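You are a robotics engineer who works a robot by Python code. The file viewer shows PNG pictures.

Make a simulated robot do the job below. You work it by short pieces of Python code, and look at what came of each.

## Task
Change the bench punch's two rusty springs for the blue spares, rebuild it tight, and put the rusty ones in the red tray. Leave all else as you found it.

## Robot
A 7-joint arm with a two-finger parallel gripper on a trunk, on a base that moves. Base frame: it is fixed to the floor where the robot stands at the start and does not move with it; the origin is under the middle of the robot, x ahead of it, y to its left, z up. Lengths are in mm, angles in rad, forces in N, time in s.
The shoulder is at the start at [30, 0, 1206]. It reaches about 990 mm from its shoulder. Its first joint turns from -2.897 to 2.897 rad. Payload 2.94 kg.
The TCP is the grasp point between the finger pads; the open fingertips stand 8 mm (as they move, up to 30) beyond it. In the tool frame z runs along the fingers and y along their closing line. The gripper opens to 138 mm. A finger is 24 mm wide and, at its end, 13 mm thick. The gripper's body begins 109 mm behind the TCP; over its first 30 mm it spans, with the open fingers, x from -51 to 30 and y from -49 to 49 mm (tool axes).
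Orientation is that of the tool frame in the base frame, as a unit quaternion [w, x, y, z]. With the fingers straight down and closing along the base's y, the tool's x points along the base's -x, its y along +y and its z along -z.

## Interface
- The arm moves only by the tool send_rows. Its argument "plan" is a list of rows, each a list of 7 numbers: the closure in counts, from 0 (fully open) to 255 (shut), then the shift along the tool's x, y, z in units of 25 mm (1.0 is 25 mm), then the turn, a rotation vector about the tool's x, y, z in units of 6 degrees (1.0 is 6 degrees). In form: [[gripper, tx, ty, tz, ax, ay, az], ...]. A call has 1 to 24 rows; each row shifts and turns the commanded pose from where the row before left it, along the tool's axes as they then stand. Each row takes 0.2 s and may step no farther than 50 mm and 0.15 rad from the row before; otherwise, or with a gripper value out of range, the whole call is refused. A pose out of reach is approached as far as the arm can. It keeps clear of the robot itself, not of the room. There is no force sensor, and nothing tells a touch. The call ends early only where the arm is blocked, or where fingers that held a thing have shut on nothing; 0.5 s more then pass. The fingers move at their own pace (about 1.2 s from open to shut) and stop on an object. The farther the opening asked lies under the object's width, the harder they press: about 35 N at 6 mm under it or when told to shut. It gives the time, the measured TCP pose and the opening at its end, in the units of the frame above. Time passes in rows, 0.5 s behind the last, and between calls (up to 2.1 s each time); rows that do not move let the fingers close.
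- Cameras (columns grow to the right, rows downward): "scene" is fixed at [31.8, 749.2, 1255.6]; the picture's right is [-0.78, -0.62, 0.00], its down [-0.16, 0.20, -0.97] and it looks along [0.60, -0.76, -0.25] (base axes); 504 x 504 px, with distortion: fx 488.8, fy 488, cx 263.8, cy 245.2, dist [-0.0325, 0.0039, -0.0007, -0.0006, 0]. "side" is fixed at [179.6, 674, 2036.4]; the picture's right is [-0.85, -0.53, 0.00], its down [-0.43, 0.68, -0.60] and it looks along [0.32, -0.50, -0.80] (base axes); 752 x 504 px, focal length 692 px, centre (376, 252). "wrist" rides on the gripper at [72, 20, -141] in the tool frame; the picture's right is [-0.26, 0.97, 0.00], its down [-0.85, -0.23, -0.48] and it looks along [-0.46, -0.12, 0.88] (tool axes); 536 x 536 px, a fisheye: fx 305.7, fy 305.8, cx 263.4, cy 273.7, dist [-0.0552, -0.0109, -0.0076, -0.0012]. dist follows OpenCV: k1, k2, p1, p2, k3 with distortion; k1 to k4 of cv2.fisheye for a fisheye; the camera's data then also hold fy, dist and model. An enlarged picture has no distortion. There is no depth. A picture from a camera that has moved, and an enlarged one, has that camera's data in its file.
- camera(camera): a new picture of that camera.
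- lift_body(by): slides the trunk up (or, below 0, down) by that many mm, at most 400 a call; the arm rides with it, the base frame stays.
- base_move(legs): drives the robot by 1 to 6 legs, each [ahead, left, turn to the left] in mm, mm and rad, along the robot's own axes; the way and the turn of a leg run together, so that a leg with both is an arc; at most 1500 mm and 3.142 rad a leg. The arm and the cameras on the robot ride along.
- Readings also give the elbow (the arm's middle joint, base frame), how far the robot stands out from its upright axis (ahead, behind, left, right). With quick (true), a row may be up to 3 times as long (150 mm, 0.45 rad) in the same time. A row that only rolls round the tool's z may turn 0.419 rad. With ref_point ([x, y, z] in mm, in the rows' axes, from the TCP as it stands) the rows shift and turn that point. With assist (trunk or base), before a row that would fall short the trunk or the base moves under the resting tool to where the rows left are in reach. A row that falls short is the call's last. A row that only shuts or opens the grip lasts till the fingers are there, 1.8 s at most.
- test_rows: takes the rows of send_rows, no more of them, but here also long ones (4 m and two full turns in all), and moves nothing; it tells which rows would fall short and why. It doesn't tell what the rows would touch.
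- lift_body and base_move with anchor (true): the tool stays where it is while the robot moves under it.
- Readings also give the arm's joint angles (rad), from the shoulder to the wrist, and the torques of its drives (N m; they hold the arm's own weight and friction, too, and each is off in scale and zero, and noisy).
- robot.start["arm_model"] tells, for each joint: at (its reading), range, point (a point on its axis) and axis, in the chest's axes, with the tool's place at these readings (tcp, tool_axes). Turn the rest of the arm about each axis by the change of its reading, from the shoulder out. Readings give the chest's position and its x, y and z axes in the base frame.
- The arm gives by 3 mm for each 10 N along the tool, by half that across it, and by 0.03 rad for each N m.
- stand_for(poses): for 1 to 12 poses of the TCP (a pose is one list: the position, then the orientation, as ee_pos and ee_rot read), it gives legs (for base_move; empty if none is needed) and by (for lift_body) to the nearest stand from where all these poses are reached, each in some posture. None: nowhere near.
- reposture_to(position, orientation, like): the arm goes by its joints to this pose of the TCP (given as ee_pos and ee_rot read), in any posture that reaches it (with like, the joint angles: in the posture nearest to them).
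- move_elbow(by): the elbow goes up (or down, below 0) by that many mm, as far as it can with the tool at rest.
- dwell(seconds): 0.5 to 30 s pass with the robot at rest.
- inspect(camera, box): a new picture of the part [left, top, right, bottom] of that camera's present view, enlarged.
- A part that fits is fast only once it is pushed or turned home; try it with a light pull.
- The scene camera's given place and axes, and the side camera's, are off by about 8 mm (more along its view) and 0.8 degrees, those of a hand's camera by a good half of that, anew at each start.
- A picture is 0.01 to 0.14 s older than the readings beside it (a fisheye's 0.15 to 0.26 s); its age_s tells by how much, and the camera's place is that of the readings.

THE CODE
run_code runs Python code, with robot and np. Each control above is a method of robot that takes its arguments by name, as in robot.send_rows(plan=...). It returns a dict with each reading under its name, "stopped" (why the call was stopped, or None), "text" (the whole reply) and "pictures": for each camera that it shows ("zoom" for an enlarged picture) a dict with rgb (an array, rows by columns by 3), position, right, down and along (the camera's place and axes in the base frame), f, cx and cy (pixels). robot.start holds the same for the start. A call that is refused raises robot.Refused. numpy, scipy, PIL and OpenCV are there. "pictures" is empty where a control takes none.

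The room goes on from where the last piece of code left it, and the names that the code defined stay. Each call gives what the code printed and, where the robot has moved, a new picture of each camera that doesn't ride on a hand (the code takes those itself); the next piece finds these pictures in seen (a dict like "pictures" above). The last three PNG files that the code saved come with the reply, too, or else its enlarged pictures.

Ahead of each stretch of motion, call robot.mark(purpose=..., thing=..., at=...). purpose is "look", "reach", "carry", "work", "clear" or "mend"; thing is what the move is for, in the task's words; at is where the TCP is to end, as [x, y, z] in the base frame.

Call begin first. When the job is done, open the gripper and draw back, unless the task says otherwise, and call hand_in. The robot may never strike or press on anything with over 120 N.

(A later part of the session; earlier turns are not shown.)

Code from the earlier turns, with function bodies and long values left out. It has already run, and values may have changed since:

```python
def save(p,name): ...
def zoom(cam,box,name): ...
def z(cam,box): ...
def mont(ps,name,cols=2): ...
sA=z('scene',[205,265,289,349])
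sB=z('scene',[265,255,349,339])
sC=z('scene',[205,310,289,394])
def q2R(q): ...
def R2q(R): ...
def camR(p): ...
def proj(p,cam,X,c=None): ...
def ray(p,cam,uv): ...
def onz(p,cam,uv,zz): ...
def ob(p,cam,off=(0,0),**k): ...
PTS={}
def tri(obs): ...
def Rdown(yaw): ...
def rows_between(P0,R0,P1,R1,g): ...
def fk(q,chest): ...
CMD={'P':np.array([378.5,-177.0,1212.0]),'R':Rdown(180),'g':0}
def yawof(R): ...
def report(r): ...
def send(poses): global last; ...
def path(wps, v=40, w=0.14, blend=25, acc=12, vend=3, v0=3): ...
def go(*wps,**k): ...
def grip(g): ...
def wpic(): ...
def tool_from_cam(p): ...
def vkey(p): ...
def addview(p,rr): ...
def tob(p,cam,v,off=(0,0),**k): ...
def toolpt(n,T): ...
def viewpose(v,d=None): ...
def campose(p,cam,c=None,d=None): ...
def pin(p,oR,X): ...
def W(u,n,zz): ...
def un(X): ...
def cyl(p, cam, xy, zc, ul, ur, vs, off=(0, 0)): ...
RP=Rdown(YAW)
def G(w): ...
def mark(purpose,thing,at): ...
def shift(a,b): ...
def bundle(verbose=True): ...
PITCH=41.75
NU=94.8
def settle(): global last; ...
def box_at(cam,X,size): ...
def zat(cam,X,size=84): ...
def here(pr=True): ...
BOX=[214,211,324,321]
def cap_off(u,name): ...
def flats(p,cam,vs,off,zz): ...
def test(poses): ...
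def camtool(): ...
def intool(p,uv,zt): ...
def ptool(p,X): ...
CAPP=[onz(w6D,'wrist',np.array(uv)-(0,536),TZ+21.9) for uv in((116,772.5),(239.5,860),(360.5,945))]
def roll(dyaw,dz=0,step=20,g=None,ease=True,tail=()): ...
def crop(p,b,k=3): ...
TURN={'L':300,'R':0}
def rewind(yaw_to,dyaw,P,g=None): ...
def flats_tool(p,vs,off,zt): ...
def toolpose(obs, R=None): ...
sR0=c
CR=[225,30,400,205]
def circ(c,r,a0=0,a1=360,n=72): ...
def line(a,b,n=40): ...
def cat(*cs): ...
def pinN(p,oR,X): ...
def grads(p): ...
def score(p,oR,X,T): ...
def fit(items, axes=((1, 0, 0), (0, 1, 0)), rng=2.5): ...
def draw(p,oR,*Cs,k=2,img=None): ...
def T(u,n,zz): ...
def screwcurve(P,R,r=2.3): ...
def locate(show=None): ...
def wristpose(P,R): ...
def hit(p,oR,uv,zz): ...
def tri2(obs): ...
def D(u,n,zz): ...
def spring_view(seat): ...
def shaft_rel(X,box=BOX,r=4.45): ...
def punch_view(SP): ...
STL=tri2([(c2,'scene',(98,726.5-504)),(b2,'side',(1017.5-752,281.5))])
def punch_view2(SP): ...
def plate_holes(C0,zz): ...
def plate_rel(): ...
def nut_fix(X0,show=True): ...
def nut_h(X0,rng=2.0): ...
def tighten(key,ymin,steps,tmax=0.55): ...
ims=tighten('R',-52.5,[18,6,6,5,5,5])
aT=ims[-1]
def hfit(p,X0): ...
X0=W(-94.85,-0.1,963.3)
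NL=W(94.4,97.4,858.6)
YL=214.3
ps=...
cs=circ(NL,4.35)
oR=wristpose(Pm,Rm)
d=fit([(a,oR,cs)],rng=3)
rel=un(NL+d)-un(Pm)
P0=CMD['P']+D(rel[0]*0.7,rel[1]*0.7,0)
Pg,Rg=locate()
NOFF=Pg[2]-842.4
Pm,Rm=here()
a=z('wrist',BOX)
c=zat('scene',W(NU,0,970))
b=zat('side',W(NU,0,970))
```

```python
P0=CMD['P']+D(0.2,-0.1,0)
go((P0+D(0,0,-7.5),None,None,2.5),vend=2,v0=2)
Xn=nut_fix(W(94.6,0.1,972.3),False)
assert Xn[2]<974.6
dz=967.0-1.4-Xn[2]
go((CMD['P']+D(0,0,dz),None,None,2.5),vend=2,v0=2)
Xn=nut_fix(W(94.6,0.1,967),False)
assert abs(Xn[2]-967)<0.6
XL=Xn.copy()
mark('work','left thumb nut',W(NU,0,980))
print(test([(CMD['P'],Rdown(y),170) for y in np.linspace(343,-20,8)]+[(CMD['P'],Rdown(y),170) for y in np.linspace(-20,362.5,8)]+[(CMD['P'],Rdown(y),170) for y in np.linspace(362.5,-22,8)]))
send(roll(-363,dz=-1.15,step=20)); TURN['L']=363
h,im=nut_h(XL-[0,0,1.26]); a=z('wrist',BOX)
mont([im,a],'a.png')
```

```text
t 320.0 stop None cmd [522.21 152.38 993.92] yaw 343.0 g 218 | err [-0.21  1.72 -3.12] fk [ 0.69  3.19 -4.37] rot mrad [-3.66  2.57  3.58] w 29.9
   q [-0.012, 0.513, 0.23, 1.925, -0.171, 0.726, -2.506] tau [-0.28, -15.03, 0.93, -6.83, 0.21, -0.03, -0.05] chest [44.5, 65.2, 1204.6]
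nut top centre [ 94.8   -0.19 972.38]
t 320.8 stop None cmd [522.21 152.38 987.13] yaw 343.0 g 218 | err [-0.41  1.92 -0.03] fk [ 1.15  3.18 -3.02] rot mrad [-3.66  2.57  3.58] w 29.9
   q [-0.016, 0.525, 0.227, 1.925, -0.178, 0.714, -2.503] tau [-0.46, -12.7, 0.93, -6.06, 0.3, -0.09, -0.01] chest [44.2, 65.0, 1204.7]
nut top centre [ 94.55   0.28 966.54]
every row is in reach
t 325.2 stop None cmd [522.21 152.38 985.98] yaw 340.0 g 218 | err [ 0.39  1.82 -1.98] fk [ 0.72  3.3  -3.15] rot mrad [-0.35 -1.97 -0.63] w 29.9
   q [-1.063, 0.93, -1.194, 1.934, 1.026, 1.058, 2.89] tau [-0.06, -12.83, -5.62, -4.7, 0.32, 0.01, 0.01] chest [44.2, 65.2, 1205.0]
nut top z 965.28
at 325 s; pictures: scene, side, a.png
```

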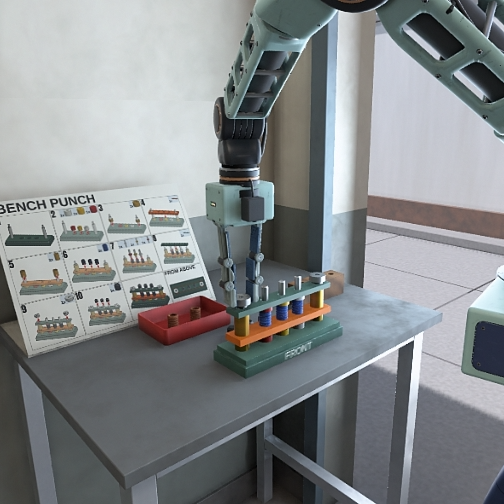

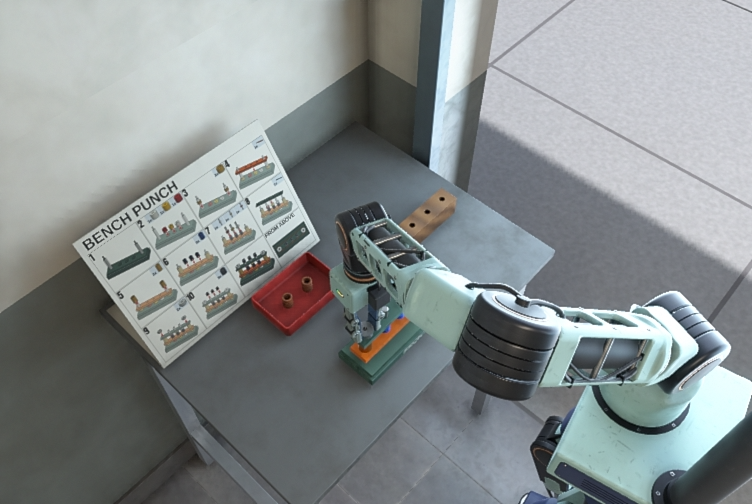

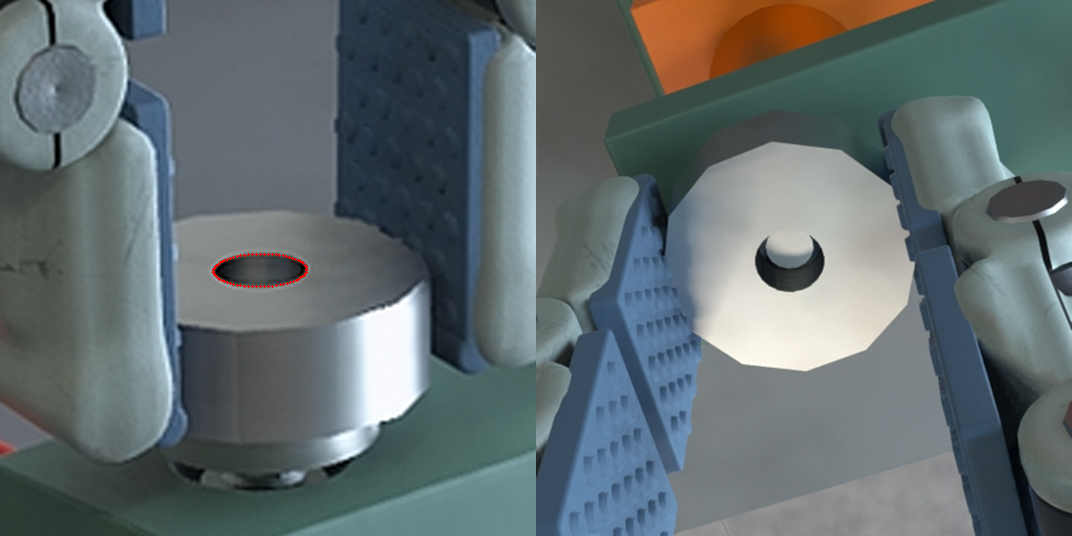

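```python
print('first height',hfit(sA,np.array([XL[0],XL[1],962.8])))
grip(G(42))
send(rewind(0,382.5,CMD['P']+D(0,0,0.1)))
a0=z('wrist',BOX)
grip(G(20))
send(roll(-382.5,dz=-1.33,step=21)); TURN['L']+=382.5
a1=z('wrist',BOX); wd=last['gripper_width']
h,im0=nut_h(XL-[0,0,2.59])
mont([a0,a1,im0],'a.png',3)
```

```text
first height [962.84 962.84 962.83]
t 325.7 stop None cmd [522.21 152.38 985.98] yaw 340.0 g 178 | err [ 0.19  3.42 -3.58] fk [ 0.21  3.25 -4.75] rot mrad [-0.35 -1.97 -2.59] w 42.2
   q [-1.063, 0.932, -1.192, 1.936, 1.028, 1.056, 2.89] tau [-0.13, -13.61, -6.21, -5.25, 0.12, -0.12, -0.05] chest [44.4, 65.2, 1204.9]
t 329.8 stop None cmd [522.21 152.38 986.08] yaw 2.5 g 178 | err [ 0.69  1.92 -4.88] fk [ 0.19  2.07 -4.8 ] rot mrad [ 2.04 -1.96 10.35] w 42.2
   q [0.04, 0.532, 0.291, 1.937, -0.229, 0.702, -2.805] tau [-0.15, -14.89, 1.68, -6.88, 0.25, -0.07, -0.05] chest [44.5, 65.2, 1204.9]
t 330.5 stop None cmd [522.21 152.38 986.08] yaw 2.5 g 218 | err [-0.11  2.52 -3.28] fk [ 0.45  3.2  -4.85] rot mrad [ 0.09 -4.    0.36] w 31.9
   q [0.038, 0.532, 0.29, 1.937, -0.227, 0.7, -2.798] tau [0.57, -14.88, 0.04, -6.97, -0.21, 0.25, -0.01] chest [44.5, 65.4, 1204.9]
t 334.9 stop None cmd [522.21 152.38 984.75] yaw 340.0 g 218 | err [-0.11  3.02 -3.55] fk [ 0.44  2.81 -4.68] rot mrad [ 1.27 -4.29  1.34] w 31.9
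   q [-1.061, 0.934, -1.192, 1.937, 1.033, 1.056, 2.883] tau [-0.65, -13.65, -6.73, -5.21, 0.33, -0.22, 0.03] chest [44.4, 65.3, 1204.5]
nut top z 963.95
at 335 s; pictures: scene, side, a.png
```

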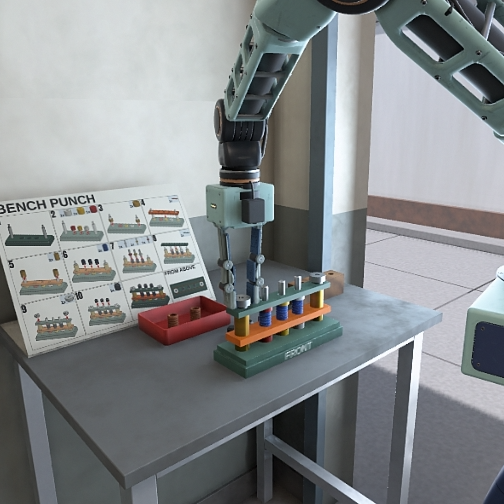

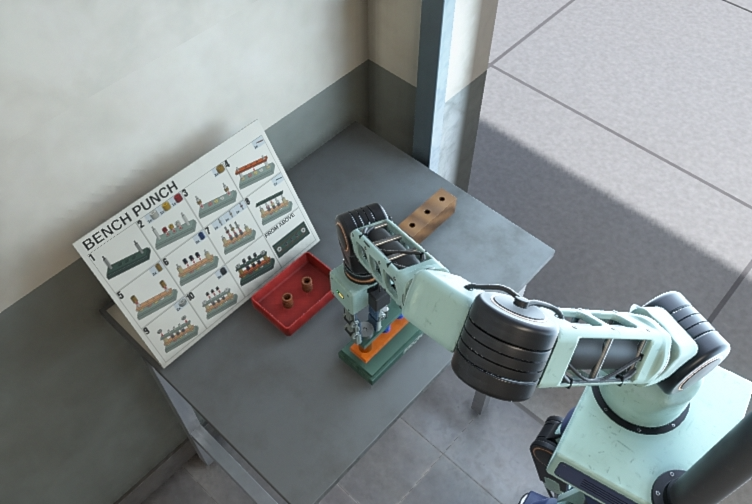

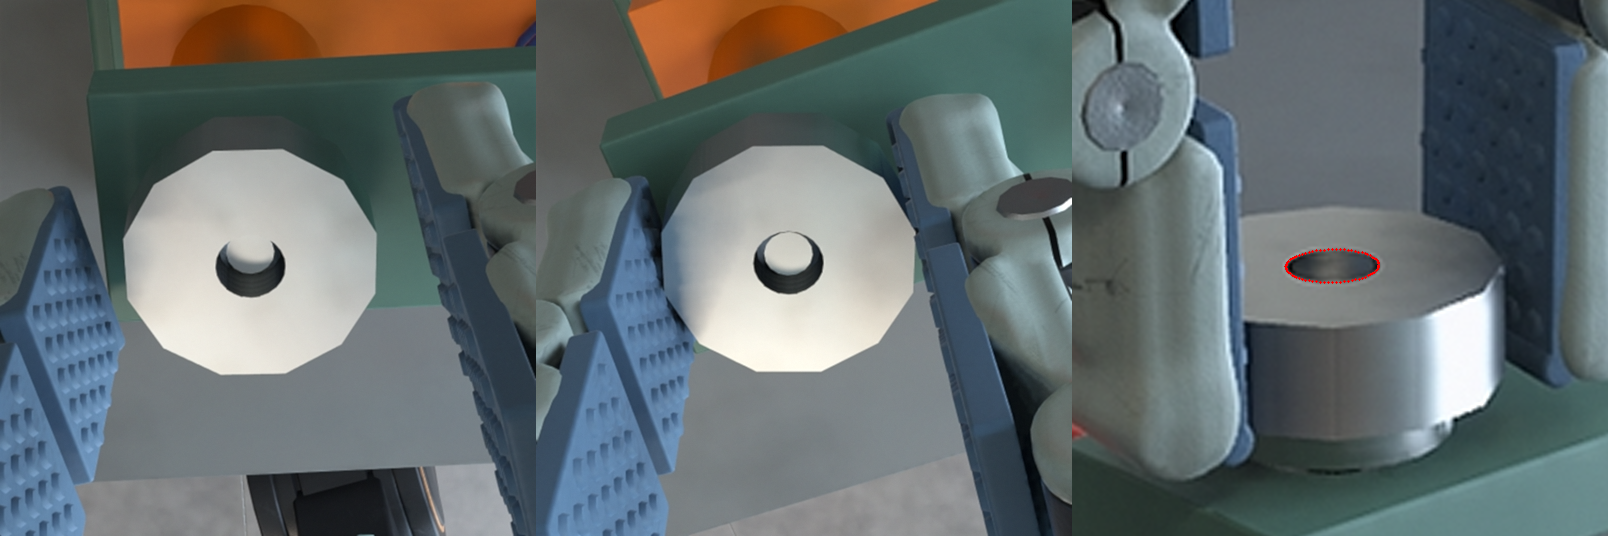

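```python
grip(G(42))
send(rewind(0,382.5,CMD['P']+D(0,0,0.2)))
grip(G(20))
send(roll(-335,dz=-1.2,step=21)); TURN['L']+=335
ims=tighten('L',-22.5,[18,9,6,6,5,5],tmax=0.65)
e=z('scene',[205,310,289,394]); print(shift(sC,e))
mont(ims,'a.png',3)
```

```text
t 335.4 stop None cmd [522.21 152.38 984.75] yaw 340.0 g 178 | err [-0.01  3.02 -3.45] fk [ 0.44  2.71 -4.68] rot mrad [ 1.27 -4.29  1.34] w 42.1
   q [-1.061, 0.934, -1.192, 1.937, 1.033, 1.056, 2.885] tau [-0.76, -13.76, -6.25, -5.23, 0.19, -0.1, -0.06] chest [44.4, 65.2, 1204.5]
t 339.4 stop None cmd [522.21 152.38 984.95] yaw 2.5 g 178 | err [-0.11  2.62 -4.05] fk [-0.12  2.19 -5.9 ] rot mrad [-1.96 -2.04  4.36] w 42.1
   q [0.044, 0.538, 0.298, 1.936, -0.239, 0.702, -2.793] tau [-0.33, -14.05, 1.42, -6.5, 0.17, 0.02, -0.04] chest [44.5, 65.1, 1204.7]
t 340.1 stop None cmd [522.21 152.38 984.95] yaw 2.5 g 218 | err [-0.21  3.02 -4.15] fk [-0.22  2.39 -5.9 ] rot mrad [-1.96 -2.04  6.36] w 29.6
   q [0.044, 0.538, 0.298, 1.936, -0.239, 0.702, -2.794] tau [0.63, -15.04, 0.87, -6.49, 0.13, -0.03, -0.04] chest [44.4, 65.3, 1204.7]
t 343.9 stop None cmd [522.21 152.38 983.75] yaw 27.5 g 218 | err [-0.11  2.62 -3.35] fk [-0.09  2.96 -5.49] rot mrad [-1.47 -2.42  2.72] w 29.6
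   q [-0.99, 0.824, -1.054, 1.937, 0.902, 0.948, 2.138] tau [-0.47, -12.46, -5.26, -5.37, 0.34, -0.03, 0.11] chest [44.3, 65.2, 1204.5]
t 344.9 stop None cmd [522.21 152.38 983.75] yaw 9.5 g 218 | err [-0.21  2.72 -3.35] fk [ 0.3   2.74 -5.27] rot mrad [-1.83 -2.16 10.44] w 29.6
   q [-1.023, 0.871, -1.114, 1.937, 0.96, 0.99, 2.405] tau [1.27, -13.6, -7.05, -5.05, 0.26, -0.54, 0.19] chest [44.3, 65.4, 1204.7]
t 345.6 stop None cmd [522.21 152.38 983.75] yaw 0.5 g 218 | err [-0.21  2.82 -3.45] fk [ 0.33  3.44 -5.4 ] rot mrad [-1.99 -2.01 19.27] w 29.6
   q [-1.033, 0.888, -1.133, 1.936, 0.981, 1.007, 2.543] tau [0.2, -12.59, -6.08, -4.77, 0.44, -0.25, 0.45] chest [44.2, 65.3, 1204.7]
t 346.1 stop None cmd [522.21 152.38 983.75] yaw 354.5 g 218 | err [-0.11  2.82 -3.45] fk [ 0.35  2.78 -5.41] rot mrad [ 1.9  -2.09 19.95] w 29.6
   q [-1.04, 0.901, -1.148, 1.936, 0.995, 1.019, 2.635] tau [0.36, -12.35, -6.21, -4.76, 0.58, -0.04, 0.66] chest [44.2, 65.1, 1204.7]
{'L': 1113.5, 'R': 1107}
((0.05193232102448064, -0.000346654002669311), 0.6249099967826623)
at 346 s; pictures: scene, side, a.png
```

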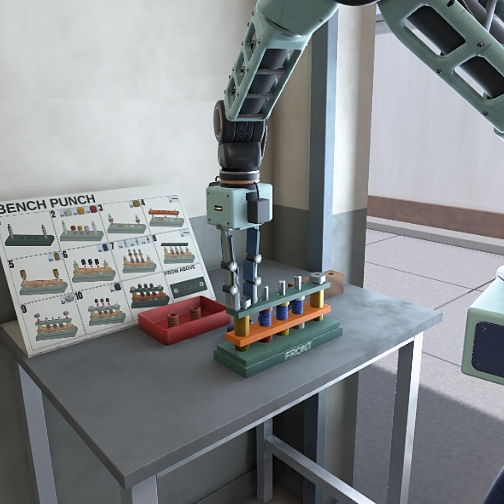

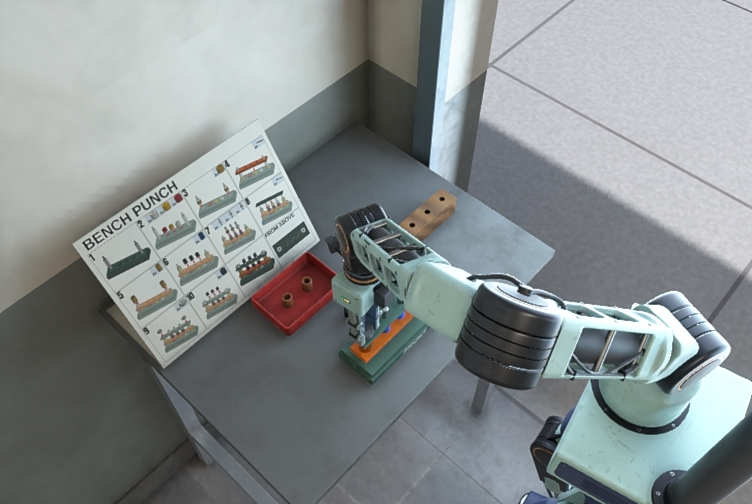

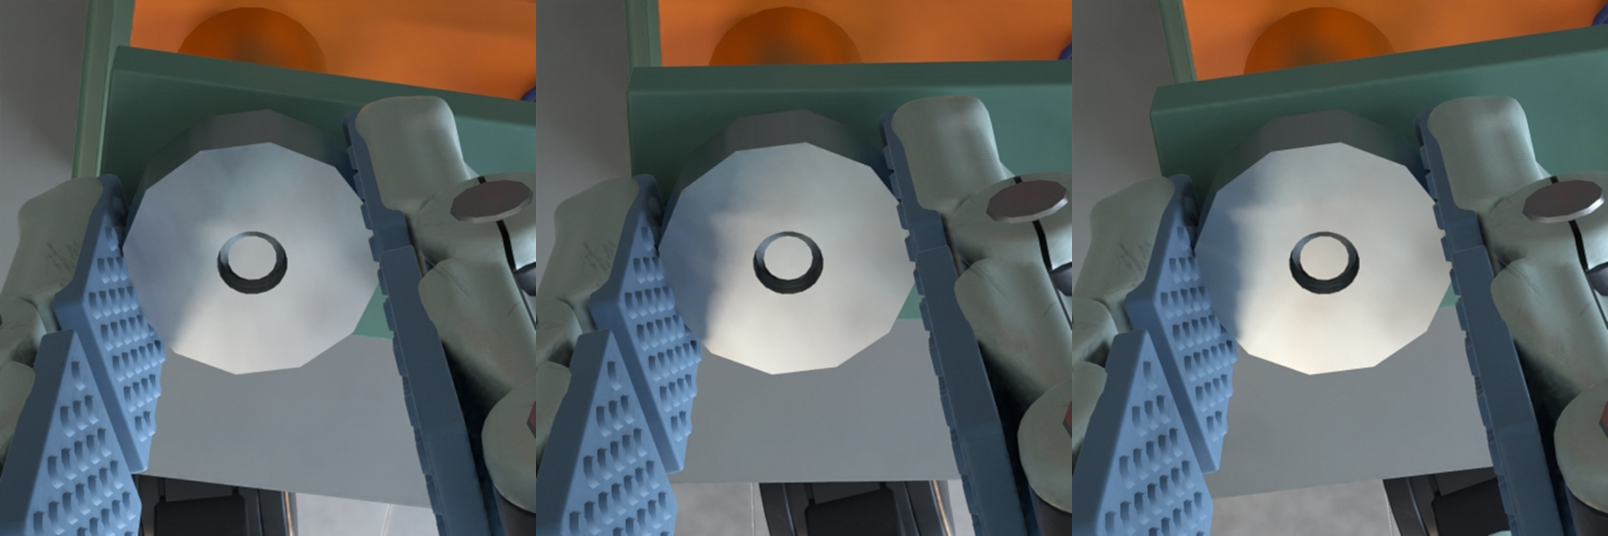

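```python
mark('clear','left thumb nut',CMD['P']+D(0,0,20))
grip(G(42))
CMD['P']=CMD['P']+D(1.4,0.2,-2.6)   # bookkeeping only: match the measured pose
CP=[un(c) for c in CAPP]; print(CP)
P0=CMD['P'].copy()
mark('reach','left black cap',W(CP[0][0],CP[0][1],873))
ps=path([(P0+D(0,0,18),None,None,10),(P0+D(0,0,48),Rdown(40),G(36)),(W(CP[0][0],CP[0][1],1020),Rdown(168))],w=0.148,blend=14); print(len(ps)); send(ps)
go((W(CP[0][0],CP[0][1],918),RP),(W(CP[0][0],CP[0][1],903),None,None,10),w=0.148,blend=1)
settle(); Pm,Rm=locate(); oR=wristpose(Pm,Rm)
def capcurve(X): return cat(circ(X,7.9),circ(X-[0,0,3.1],10.95))
def cap_rel(X,rng=3):
    a=z('wrist',BOX); cs=capcurve(X); d=fit([(a,oR,cs)],rng=rng); rel=un(X+d)-un(Pm); print('cap',un(X+d),'rel',rel)
    return draw(a,oR,cs[0]+d,k=1),rel,d
im,rel,d=cap_rel(W(CP[0][0],CP[0][1],864.2))
e=z('scene',[205,265,289,349]); print('left nut now',hfit(e,np.array([XL[0],XL[1],962.8])))
mont([im,e,sA],'a.png',3)
```

```text
t 346.9 stop None cmd [522.21 152.38 983.75] yaw 354.5 g 178 | err [-0.81  2.42 -4.85] fk [ 0.77  3.19 -5.96] rot mrad [-2.09 -1.9  -0.03] w 41.9
   q [-1.042, 0.904, -1.15, 1.937, 1.0, 1.019, 2.651] tau [-0.66, -12.99, -6.38, -4.92, 0.25, 0.0, 0.02] chest [44.5, 65.2, 1204.7]
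[array([ 40.61,  96.11, 865.1 ]), array([  1.49,  96.55, 865.1 ]), array([-39.77,  97.13, 865.1 ])]
23
t 352.0 stop None cmd [ 606.74   82.67 1020.  ] yaw 168.0 g 189 | err [-1.34  0.53 -2.  ] fk [-1.42  1.39 -3.14] rot mrad [ 5.97 -0.63  3.14] w 35.8
   q [-0.419, 0.684, -0.548, 1.62, 0.422, 0.958, -0.07] tau [-0.82, -16.98, -2.78, -7.55, 0.25, -0.1, 0.03] chest [43.2, 65.1, 1204.6]
t 354.9 stop None cmd [606.74  82.67 903.  ] yaw 259.3 g 189 | err [-0.24  0.13 -0.3 ] fk [ 0.57  1.1  -2.04] rot mrad [0.26 2.82 2.79] w 35.8
   q [-0.113, 0.829, -0.112, 1.637, 0.131, 0.686, -1.45] tau [-0.17, -18.5, -0.83, -6.87, 0.2, -0.06, 0.05] chest [44.2, 66.4, 1204.9]
   located TCP [ 39.32  96.54 902.89] reading [ 40.33  96.5  902.79] minus cmd [-1.29  0.42 -0.11] rot(u,n,z) mrad [ 4.19 -0.37  1.14]
cap [ 39.    97.03 864.2 ] rel [ -0.33   0.49 -38.69]
left nut now [962.8  962.8  962.78]
at 355 s; pictures: scene, side, a.png
```

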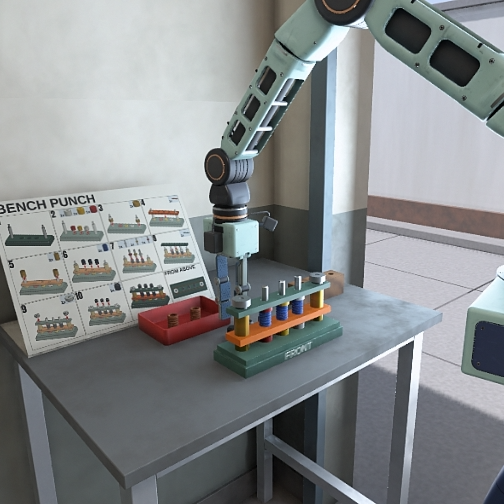

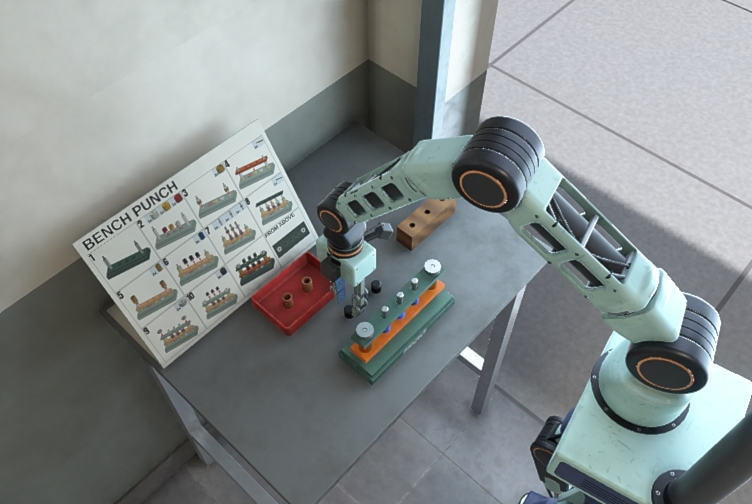

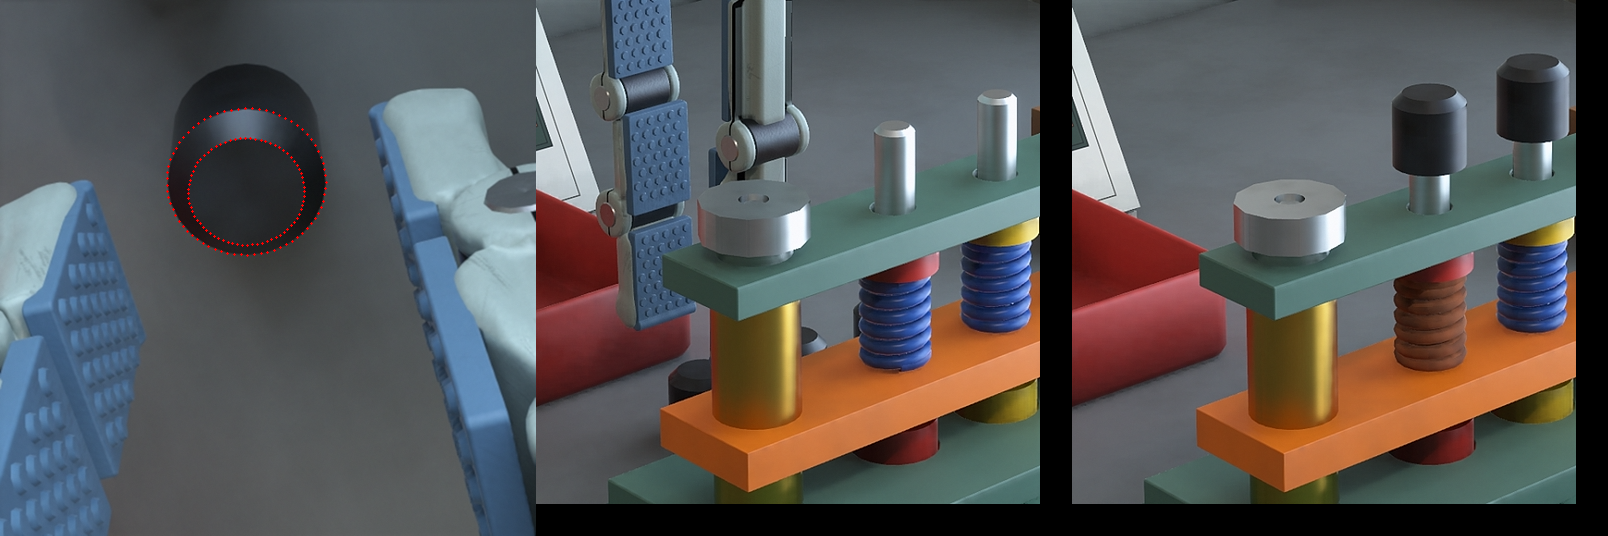

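```python
def top_fix(X0,r=4.45):
    c=zat('scene',X0); b=zat('side',X0); cs=circ(X0,r)
    d=fit([(c,campose(c,'scene'),cs),(b,campose(b,'side'),cs)],axes=np.eye(3),rng=1.2); print('top',un(X0+d)); return X0+d
TOPS=[top_fix(W(u,0,972.4)) for u in(PITCH,0,-PITCH)]
def cap_pick_hover(name,X,rel,top):
    global Pm,Rm,oR,COFF
    P0=CMD['P']+D(rel[0]*0.8,rel[1]*0.8,873.3-Pm[2])
    go((P0,None,None,10),vend=2)
    settle(); Pm,Rm=locate(); oR=wristpose(Pm,Rm)
    im,rel,d=cap_rel(X)
    assert np.linalg.norm(d)<1.5 and np.hypot(rel[0],rel[1])<2.2
    mark('carry',name,[top[0],top[1],991])
    P0=CMD['P']+D(0,rel[1]*0.7,0)
    send([(P0,RP,G(30)),(P0,RP,G(10))]); assert 19<last['gripper_width']<23.5
    settle(); Pg,Rg=locate(); COFF=Pg[2]-842.0
    t=np.array([top[0],top[1],0])
    go((P0+D(0,0,12),None,None,10),(P0+D(0,0,160),),(t+D(0,0.2,1032),),(t+D(0,0.2,972.4+COFF+5),None,None,9),blend=25)
    settle(); Pm,Rm=locate(); oR=wristpose(Pm,Rm)
def cap_over(top,ref,rr):
    X=Pm+Rm@np.array([0,0,COFF-21.8]); im,rel,d=cap_rel(X,2.5)
    a=zat('wrist',ref,100); cs=circ(ref,rr); dr=fit([(a,oR,cs)],rng=1.5)
    e=un(top+dr)-un(X+d); print('frame shift',un(ref+dr)-un(ref),'needed',e)
    return e,[im,draw(a,oR,cs[0]+dr,k=1),zat('scene',top),zat('side',top)]
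cap_pick_hover('left black cap',W(39.0,97.0,864.2),rel,TOPS[0])
e,ims=cap_over(TOPS[0],TOPS[1],4.45); mont(ims,'a.png')
```

```text
top [ 41.64  -0.16 972.12]
top [ -0.24   0.02 972.26]
top [-41.47   0.72 972.4 ]
t 356.5 stop None cmd [607.08  82.34 873.41] yaw 259.3 g 189 | err [-0.38  0.26 -1.01] fk [ 0.71  1.85 -2.62] rot mrad [-1.01  4.36 -0.03] w 35.8
   q [-0.103, 0.892, -0.099, 1.621, 0.133, 0.641, -1.452] tau [-0.06, -18.45, -0.62, -6.89, 0.17, -0.11, 0.09] chest [44.3, 66.5, 1204.9]
   located TCP [ 38.89  97.54 873.05] reading [ 39.28  97.97 873.5 ] minus cmd [-1.46  1.03 -0.36] rot(u,n,z) mrad [ 4.46 -0.19 -0.16]
cap [ 38.7   97.01 864.2 ] rel [-0.2  -0.53 -8.85]
t 358.2 stop None cmd [606.71  82.41 873.41] yaw 259.3 g 237 | err [-0.21  0.69 -1.41] fk [ 0.96  2.69 -3.19] rot mrad [ 0.26  2.82 -0.03] w 21.9
   q [-0.105, 0.892, -0.099, 1.623, 0.133, 0.637, -1.45] tau [-0.25, -18.58, -0.72, -6.4, 0.13, 0.04, -0.02] chest [44.2, 66.5, 1204.8]
   located TCP [ 39.09  97.29 872.46] reading [ 39.54  97.76 873.01] minus cmd [-1.25  1.15 -0.95] rot(u,n,z) mrad [ 4.21 -0.17 -0.23]
t 361.7 stop None cmd [ 512.53  101.53 1007.86] yaw 259.3 g 237 | err [-0.13  0.47 -1.76] fk [-0.61 -1.   -1.7 ] rot mrad [-1.01  4.36 -0.03] w 21.9
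   q [-0.187, 0.44, -0.126, 1.981, 0.082, 0.731, -1.372] tau [0.09, -14.05, -0.2, -6.98, 0.19, -0.08, -0.04] chest [44.2, 64.3, 1206.2]
   located TCP [  40.37    0.85 1006.42] reading [  41.4     0.35 1006.67] minus cmd [-1.27  0.81 -1.43] rot(u,n,z) mrad [ 2.57  0.31 -0.06]
cap [ 39.94   0.57 997.77] rel [-0.43 -0.27 -8.66]
frame shift [0.27 0.71 0.  ] needed [  1.96  -0.02 -25.65]
at 362 s; pictures: scene, side, a.png
```

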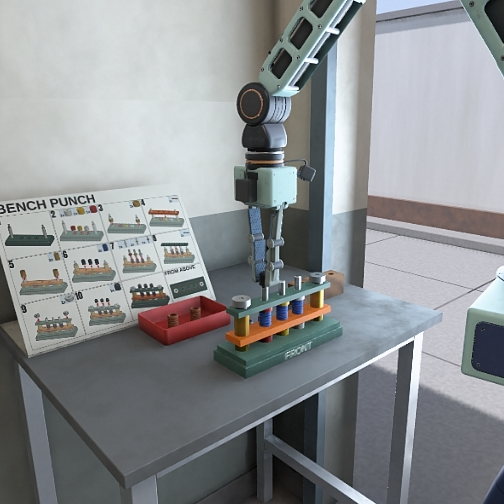

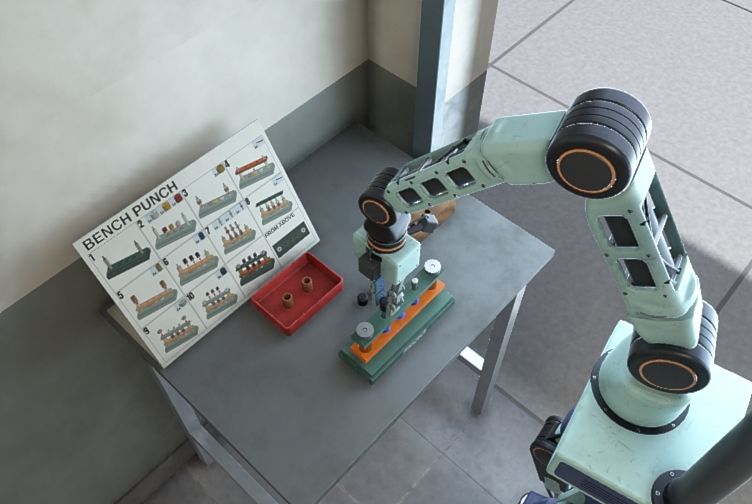

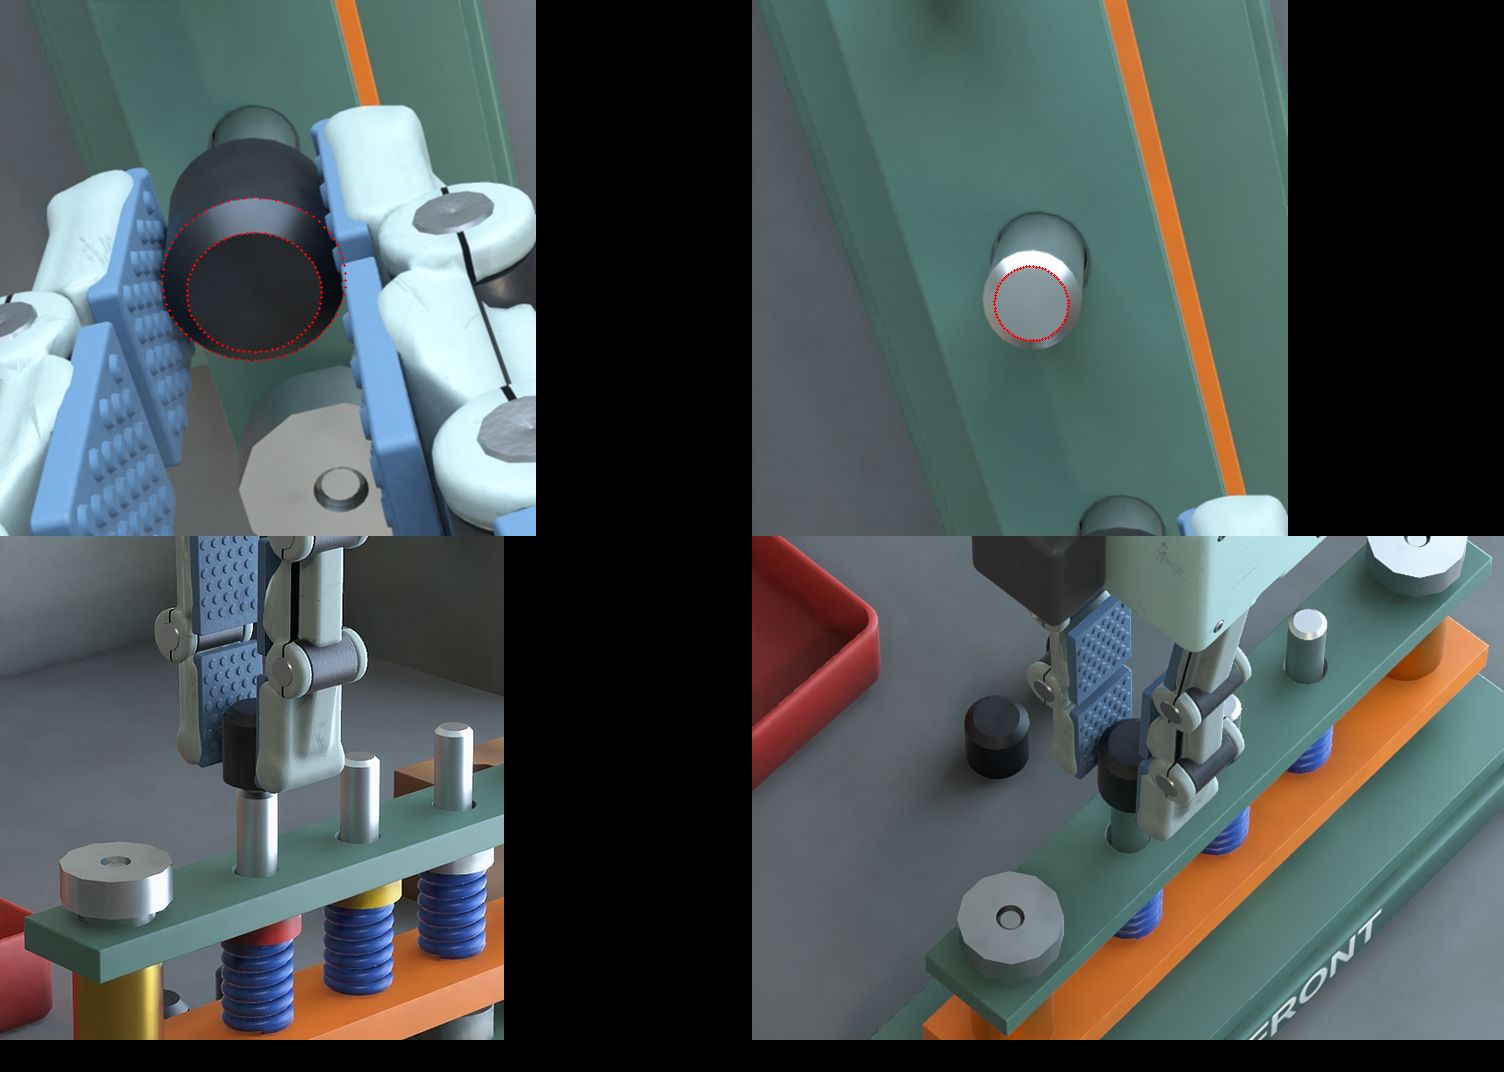

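```python
go((CMD['P']+D(1.5,-0.05,-2.2),None,None,3),vend=2.5,v0=2.5)
settle(); Pm,Rm=locate(); oR=wristpose(Pm,Rm)
e,ims=cap_over(TOPS[0],TOPS[1],4.45); mont([crop(ims[2],[170,150,350,350]),crop(ims[3],[290,150,470,350])],'a.png')
```

```text
t 362.8 stop None cmd [ 512.76  103.02 1005.66] yaw 259.3 g 237 | err [-0.86 -0.52 -1.16] fk [-0.38 -0.4  -0.86] rot mrad [ 0.26  2.82 -0.03] w 21.9
   q [-0.19, 0.443, -0.124, 1.981, 0.082, 0.726, -1.368] tau [-0.04, -13.73, -0.12, -7.2, 0.26, -0.12, -0.03] chest [44.1, 64.2, 1206.2]
   located TCP [  41.81    0.76 1003.93] reading [  41.87    0.29 1003.83] minus cmd [-1.33  0.77 -1.73] rot(u,n,z) mrad [ 4.48 -1.18  0.96]
cap [ 41.31   0.43 995.27] rel [-0.49 -0.32 -8.65]
frame shift [-0.06  0.39  0.  ] needed [  0.27  -0.21 -23.15]
at 363 s; pictures: scene, side, a.png
```

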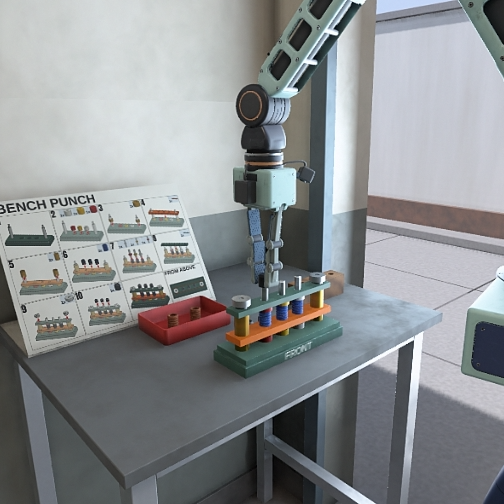

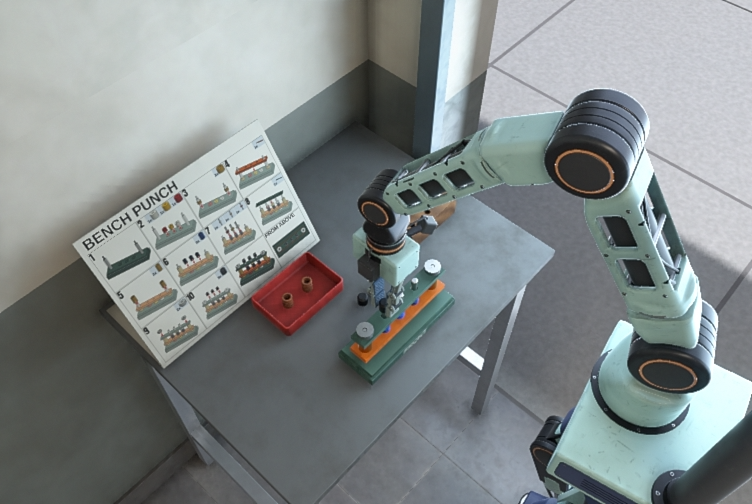

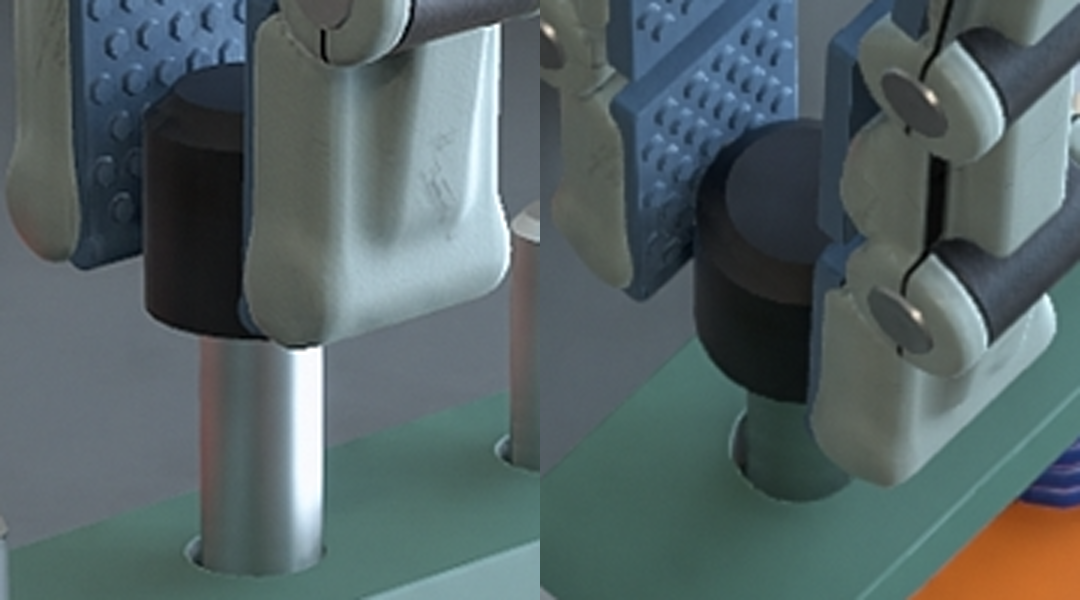

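```python
mark('work','left black cap',[TOPS[0][0],TOPS[0][1],991])
P0=CMD['P']+D(0,-0.3,0); dz=960.6+COFF-Pm[2]; PSEAT=P0+D(0,0,dz)
go((PSEAT+D(0,0,-6),None,None,2.5),vend=2,v0=2)
Pm,Rm=locate(); print('cap bottom',Pm[2]-COFF)
e1=z('scene',[205,265,289,349]); a1=z('wrist',BOX)
CC=[290,60,430,330]
mont([crop(sA,CC),crop(e1,CC),a1],'a.png',3)
```

```text
t 365.2 stop None cmd [512.46 103.07 986.78] yaw 259.3 g 237 | err [0.24 0.63 4.42] fk [-0.72  1.19  2.75] rot mrad [-1.28  1.54 -0.03] w 21.9
   q [-0.216, 0.475, -0.152, 1.986, 0.106, 0.691, -1.386] tau [-1.25, -7.68, -0.08, -3.33, 0.46, -0.48, 0.04] chest [42.6, 65.3, 1205.6]
   located TCP [ 42.74   1.12 991.7 ] reading [ 42.72   0.47 991.  ] minus cmd [-0.4   1.44  4.91] rot(u,n,z) mrad [-1.96 -0.59  0.58]
cap bottom 961.242289942363
at 365 s; pictures: scene, side, a.png
```

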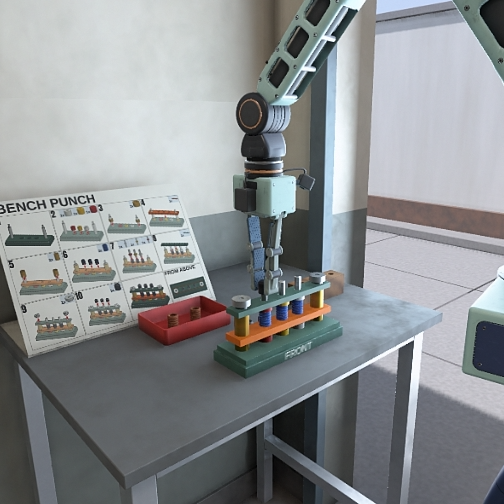

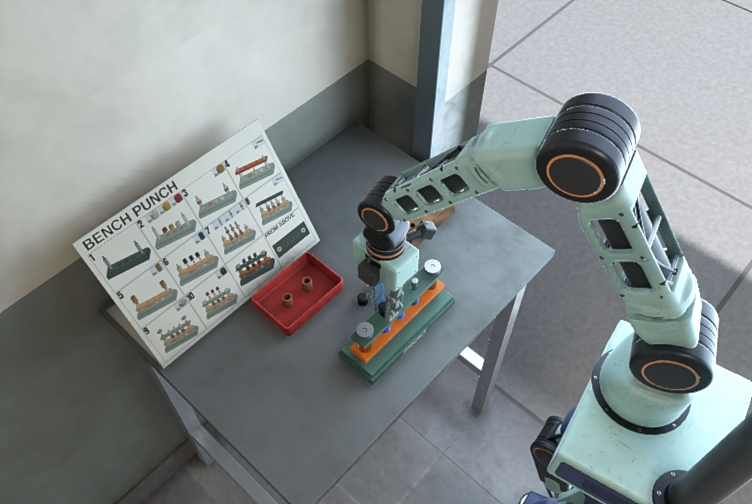

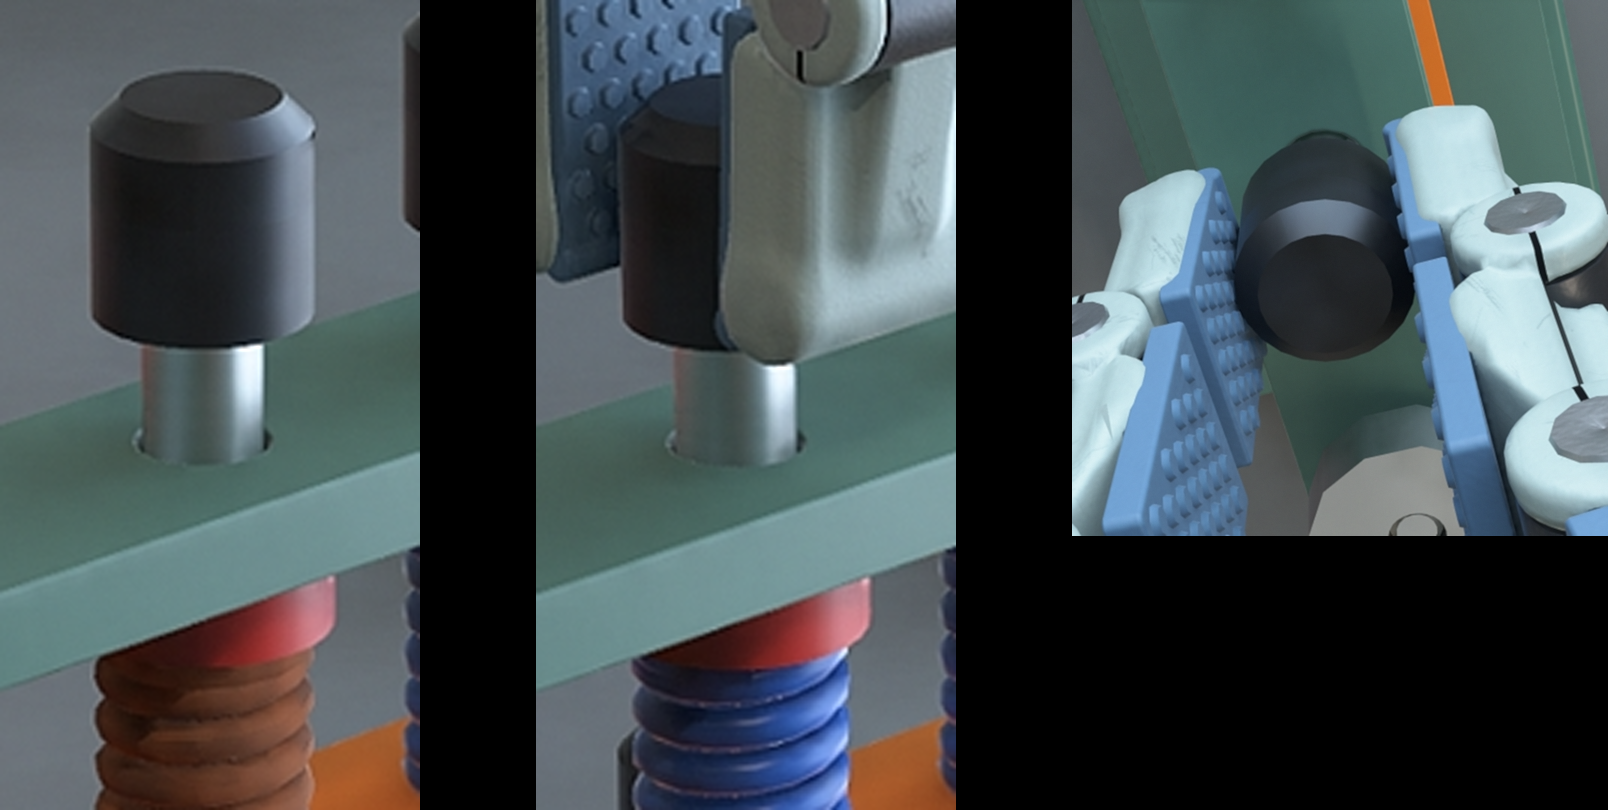

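```python
print(CMD, PSEAT, un(PSEAT), CC, COFF, CP, TOPS)
print(last['text'][:600] if 'text' in last else last)
```

```text
{'P': array([512.46, 103.07, 986.78]), 'R': array([[-0.19, -0.98,  0.  ],
       [-0.98,  0.19,  0.  ],
       [ 0.  ,  0.  , -1.  ]]), 'g': 237} [512.46 103.07 992.78] [ 43.14  -0.31 992.78] [290, 60, 430, 330] 30.455037106262466 [array([ 40.61,  96.11, 865.1 ]), array([  1.49,  96.55, 865.1 ]), array([-39.77,  97.13, 865.1 ])] [array([512.33, 101.57, 972.12]), array([504.73,  60.39, 972.26]), array([497.75,  19.75, 972.4 ])]
clock: 365.2
ee_pos: [512.7, 103.7, 991.2]
ee_rot: [-0.001, -0.638, 0.77, 0.0]
gripper_width: 21.9
joint angles: [-0.216, 0.475, -0.152, 1.986, 0.106, 0.691, -1.386]
joint torques: [-1.25, -7.68, -0.08, -3.33, 0.46, -0.48, 0.04]
elbow: [268.0, 100.6, 1510.2]
joints allow a turn about the tool's z of: [5.236, -2.618]
trunk travel left (down, up): [-426.0, 28.0]
robot x, y, heading: [44.7, 65.0, -0.0]
stands out: [521.0, 283.0, 283.0, 283.0]
chest position: [42.6, 65.3, 1205.6]
chest axes: [[1.0, 0.0, 0.0014], [0.0, 1.0, 0.0002], [-0.0014, -0.0002, 1.0]]
at 365 s; pictures: none, as the robot has not moved
```

```python
a0=z('scene',[205,265,289,349]); c0=z('scene',[205,310,289,394])
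mark('work','left black cap',PSEAT+D(0,0,2.8))
go((PSEAT+D(0,0,2.8),None,None,3),vend=1.5,v0=2)
a1=z('scene',[205,265,289,349]); c1=z('scene',[205,310,289,394])
print(last['ee_pos'], last['joint_torques'] if 'joint_torques' in last else last.keys())
print(shift(c0,c1), shift(sC,c1))
mont([crop(sA,CC),crop(a0,CC),crop(a1,CC)],'a.png',3)
```

```text
t 366.0 stop None cmd [512.46 103.07 995.58] yaw 259.3 g 237 | err [ 0.14  1.13 -4.18] fk [-0.32  0.7  -2.58] rot mrad [-1.28  1.54 -0.03] w 21.9
   q [-0.216, 0.468, -0.152, 1.99, 0.105, 0.691, -1.386] tau [0.37, -14.8, -0.22, -7.17, 0.25, 0.18, -0.03] chest [43.6, 64.9, 1207.0]
[512.6, 104.2, 991.4] dict_keys(['stopped', 'text', 'clock', 'ee_pos', 'ee_rot', 'gripper_width', 'joint angles', 'joint torques', 'elbow', "joints allow a turn about the tool's z of", 'trunk travel left (down, up)', 'robot x, y, heading', 'stands out', 'chest position', 'chest axes', 'pictures'])
((0.03324936556836633, 0.012235155854511959), 0.9179405984468758) ((0.07184041461175639, -0.012701414620948981), 0.6798575110733509)
at 366 s; pictures: scene, side, a.png
```

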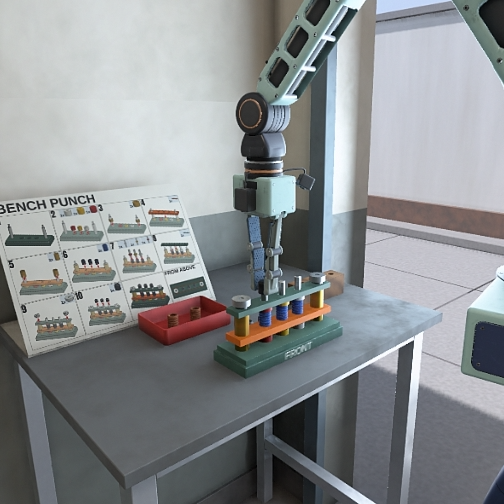

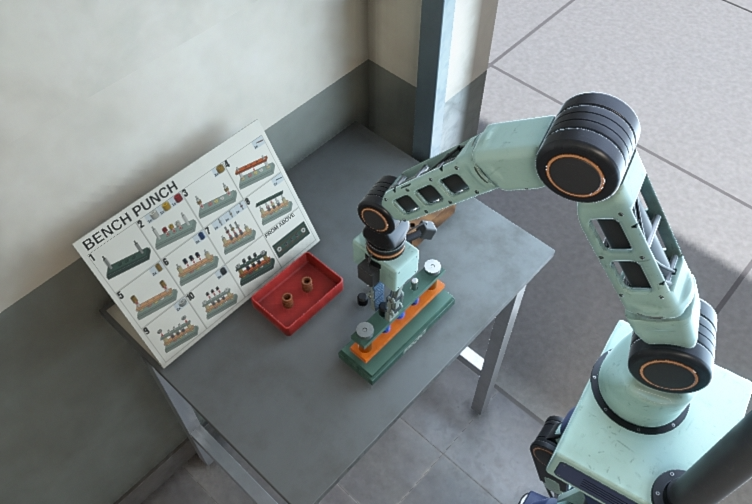

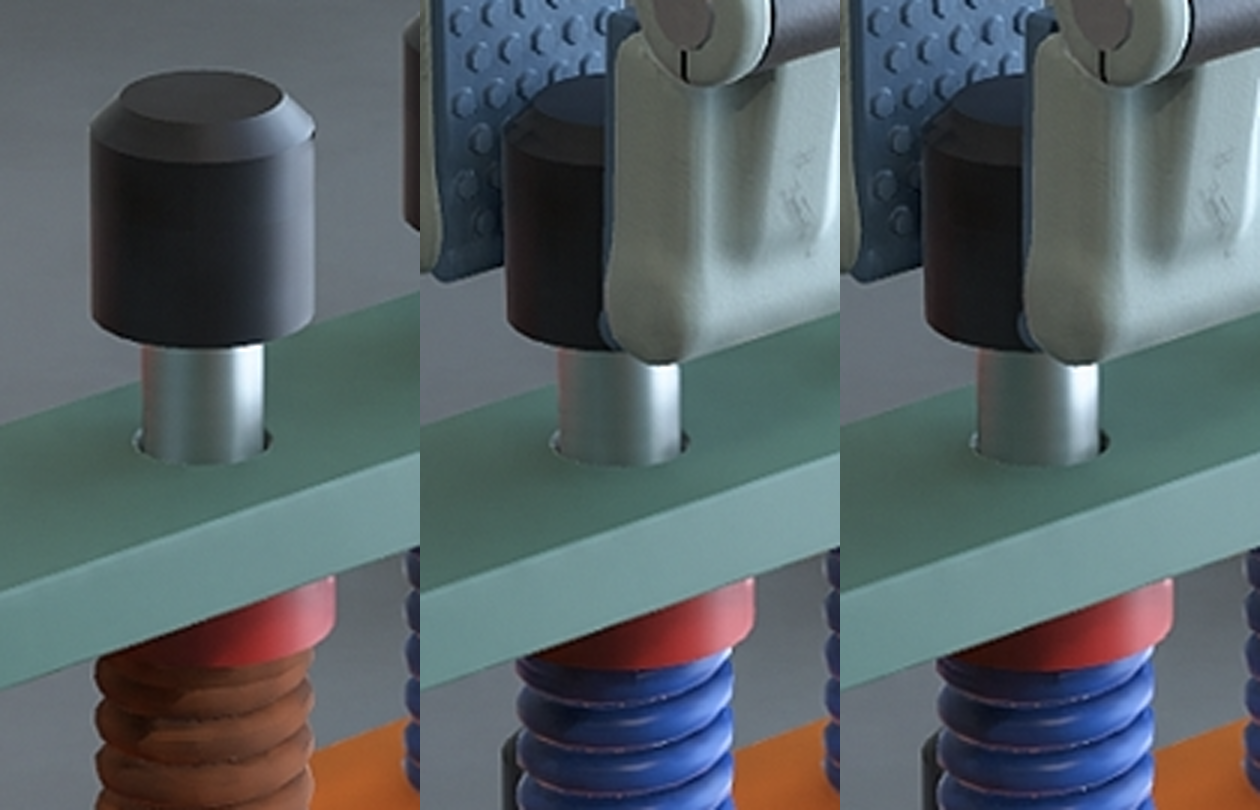

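```python
go((PSEAT+D(0,0,4.6),None,None,2),vend=1.5,v0=1.5)
a2=z('scene',[205,265,289,349]); c2=z('scene',[205,310,289,394])
print(shift(c0,c2))
mont([crop(a0,CC),crop(a1,CC),crop(a2,CC)],'a.png',3)
```

```text
t 367.0 stop None cmd [512.46 103.07 997.38] yaw 259.3 g 237 | err [ 1.04  0.73 -2.08] fk [-0.27  0.63 -0.9 ] rot mrad [ 0.26  2.82 -0.03] w 21.9
   q [-0.215, 0.463, -0.152, 1.986, 0.105, 0.702, -1.386] tau [-0.25, -13.64, -0.77, -7.48, 0.17, 0.08, 0.02] chest [43.5, 64.8, 1207.3]
((0.011098201631028815, 0.013122019027605347), 0.925762023543939)
at 367 s; pictures: scene, side, a.png
```

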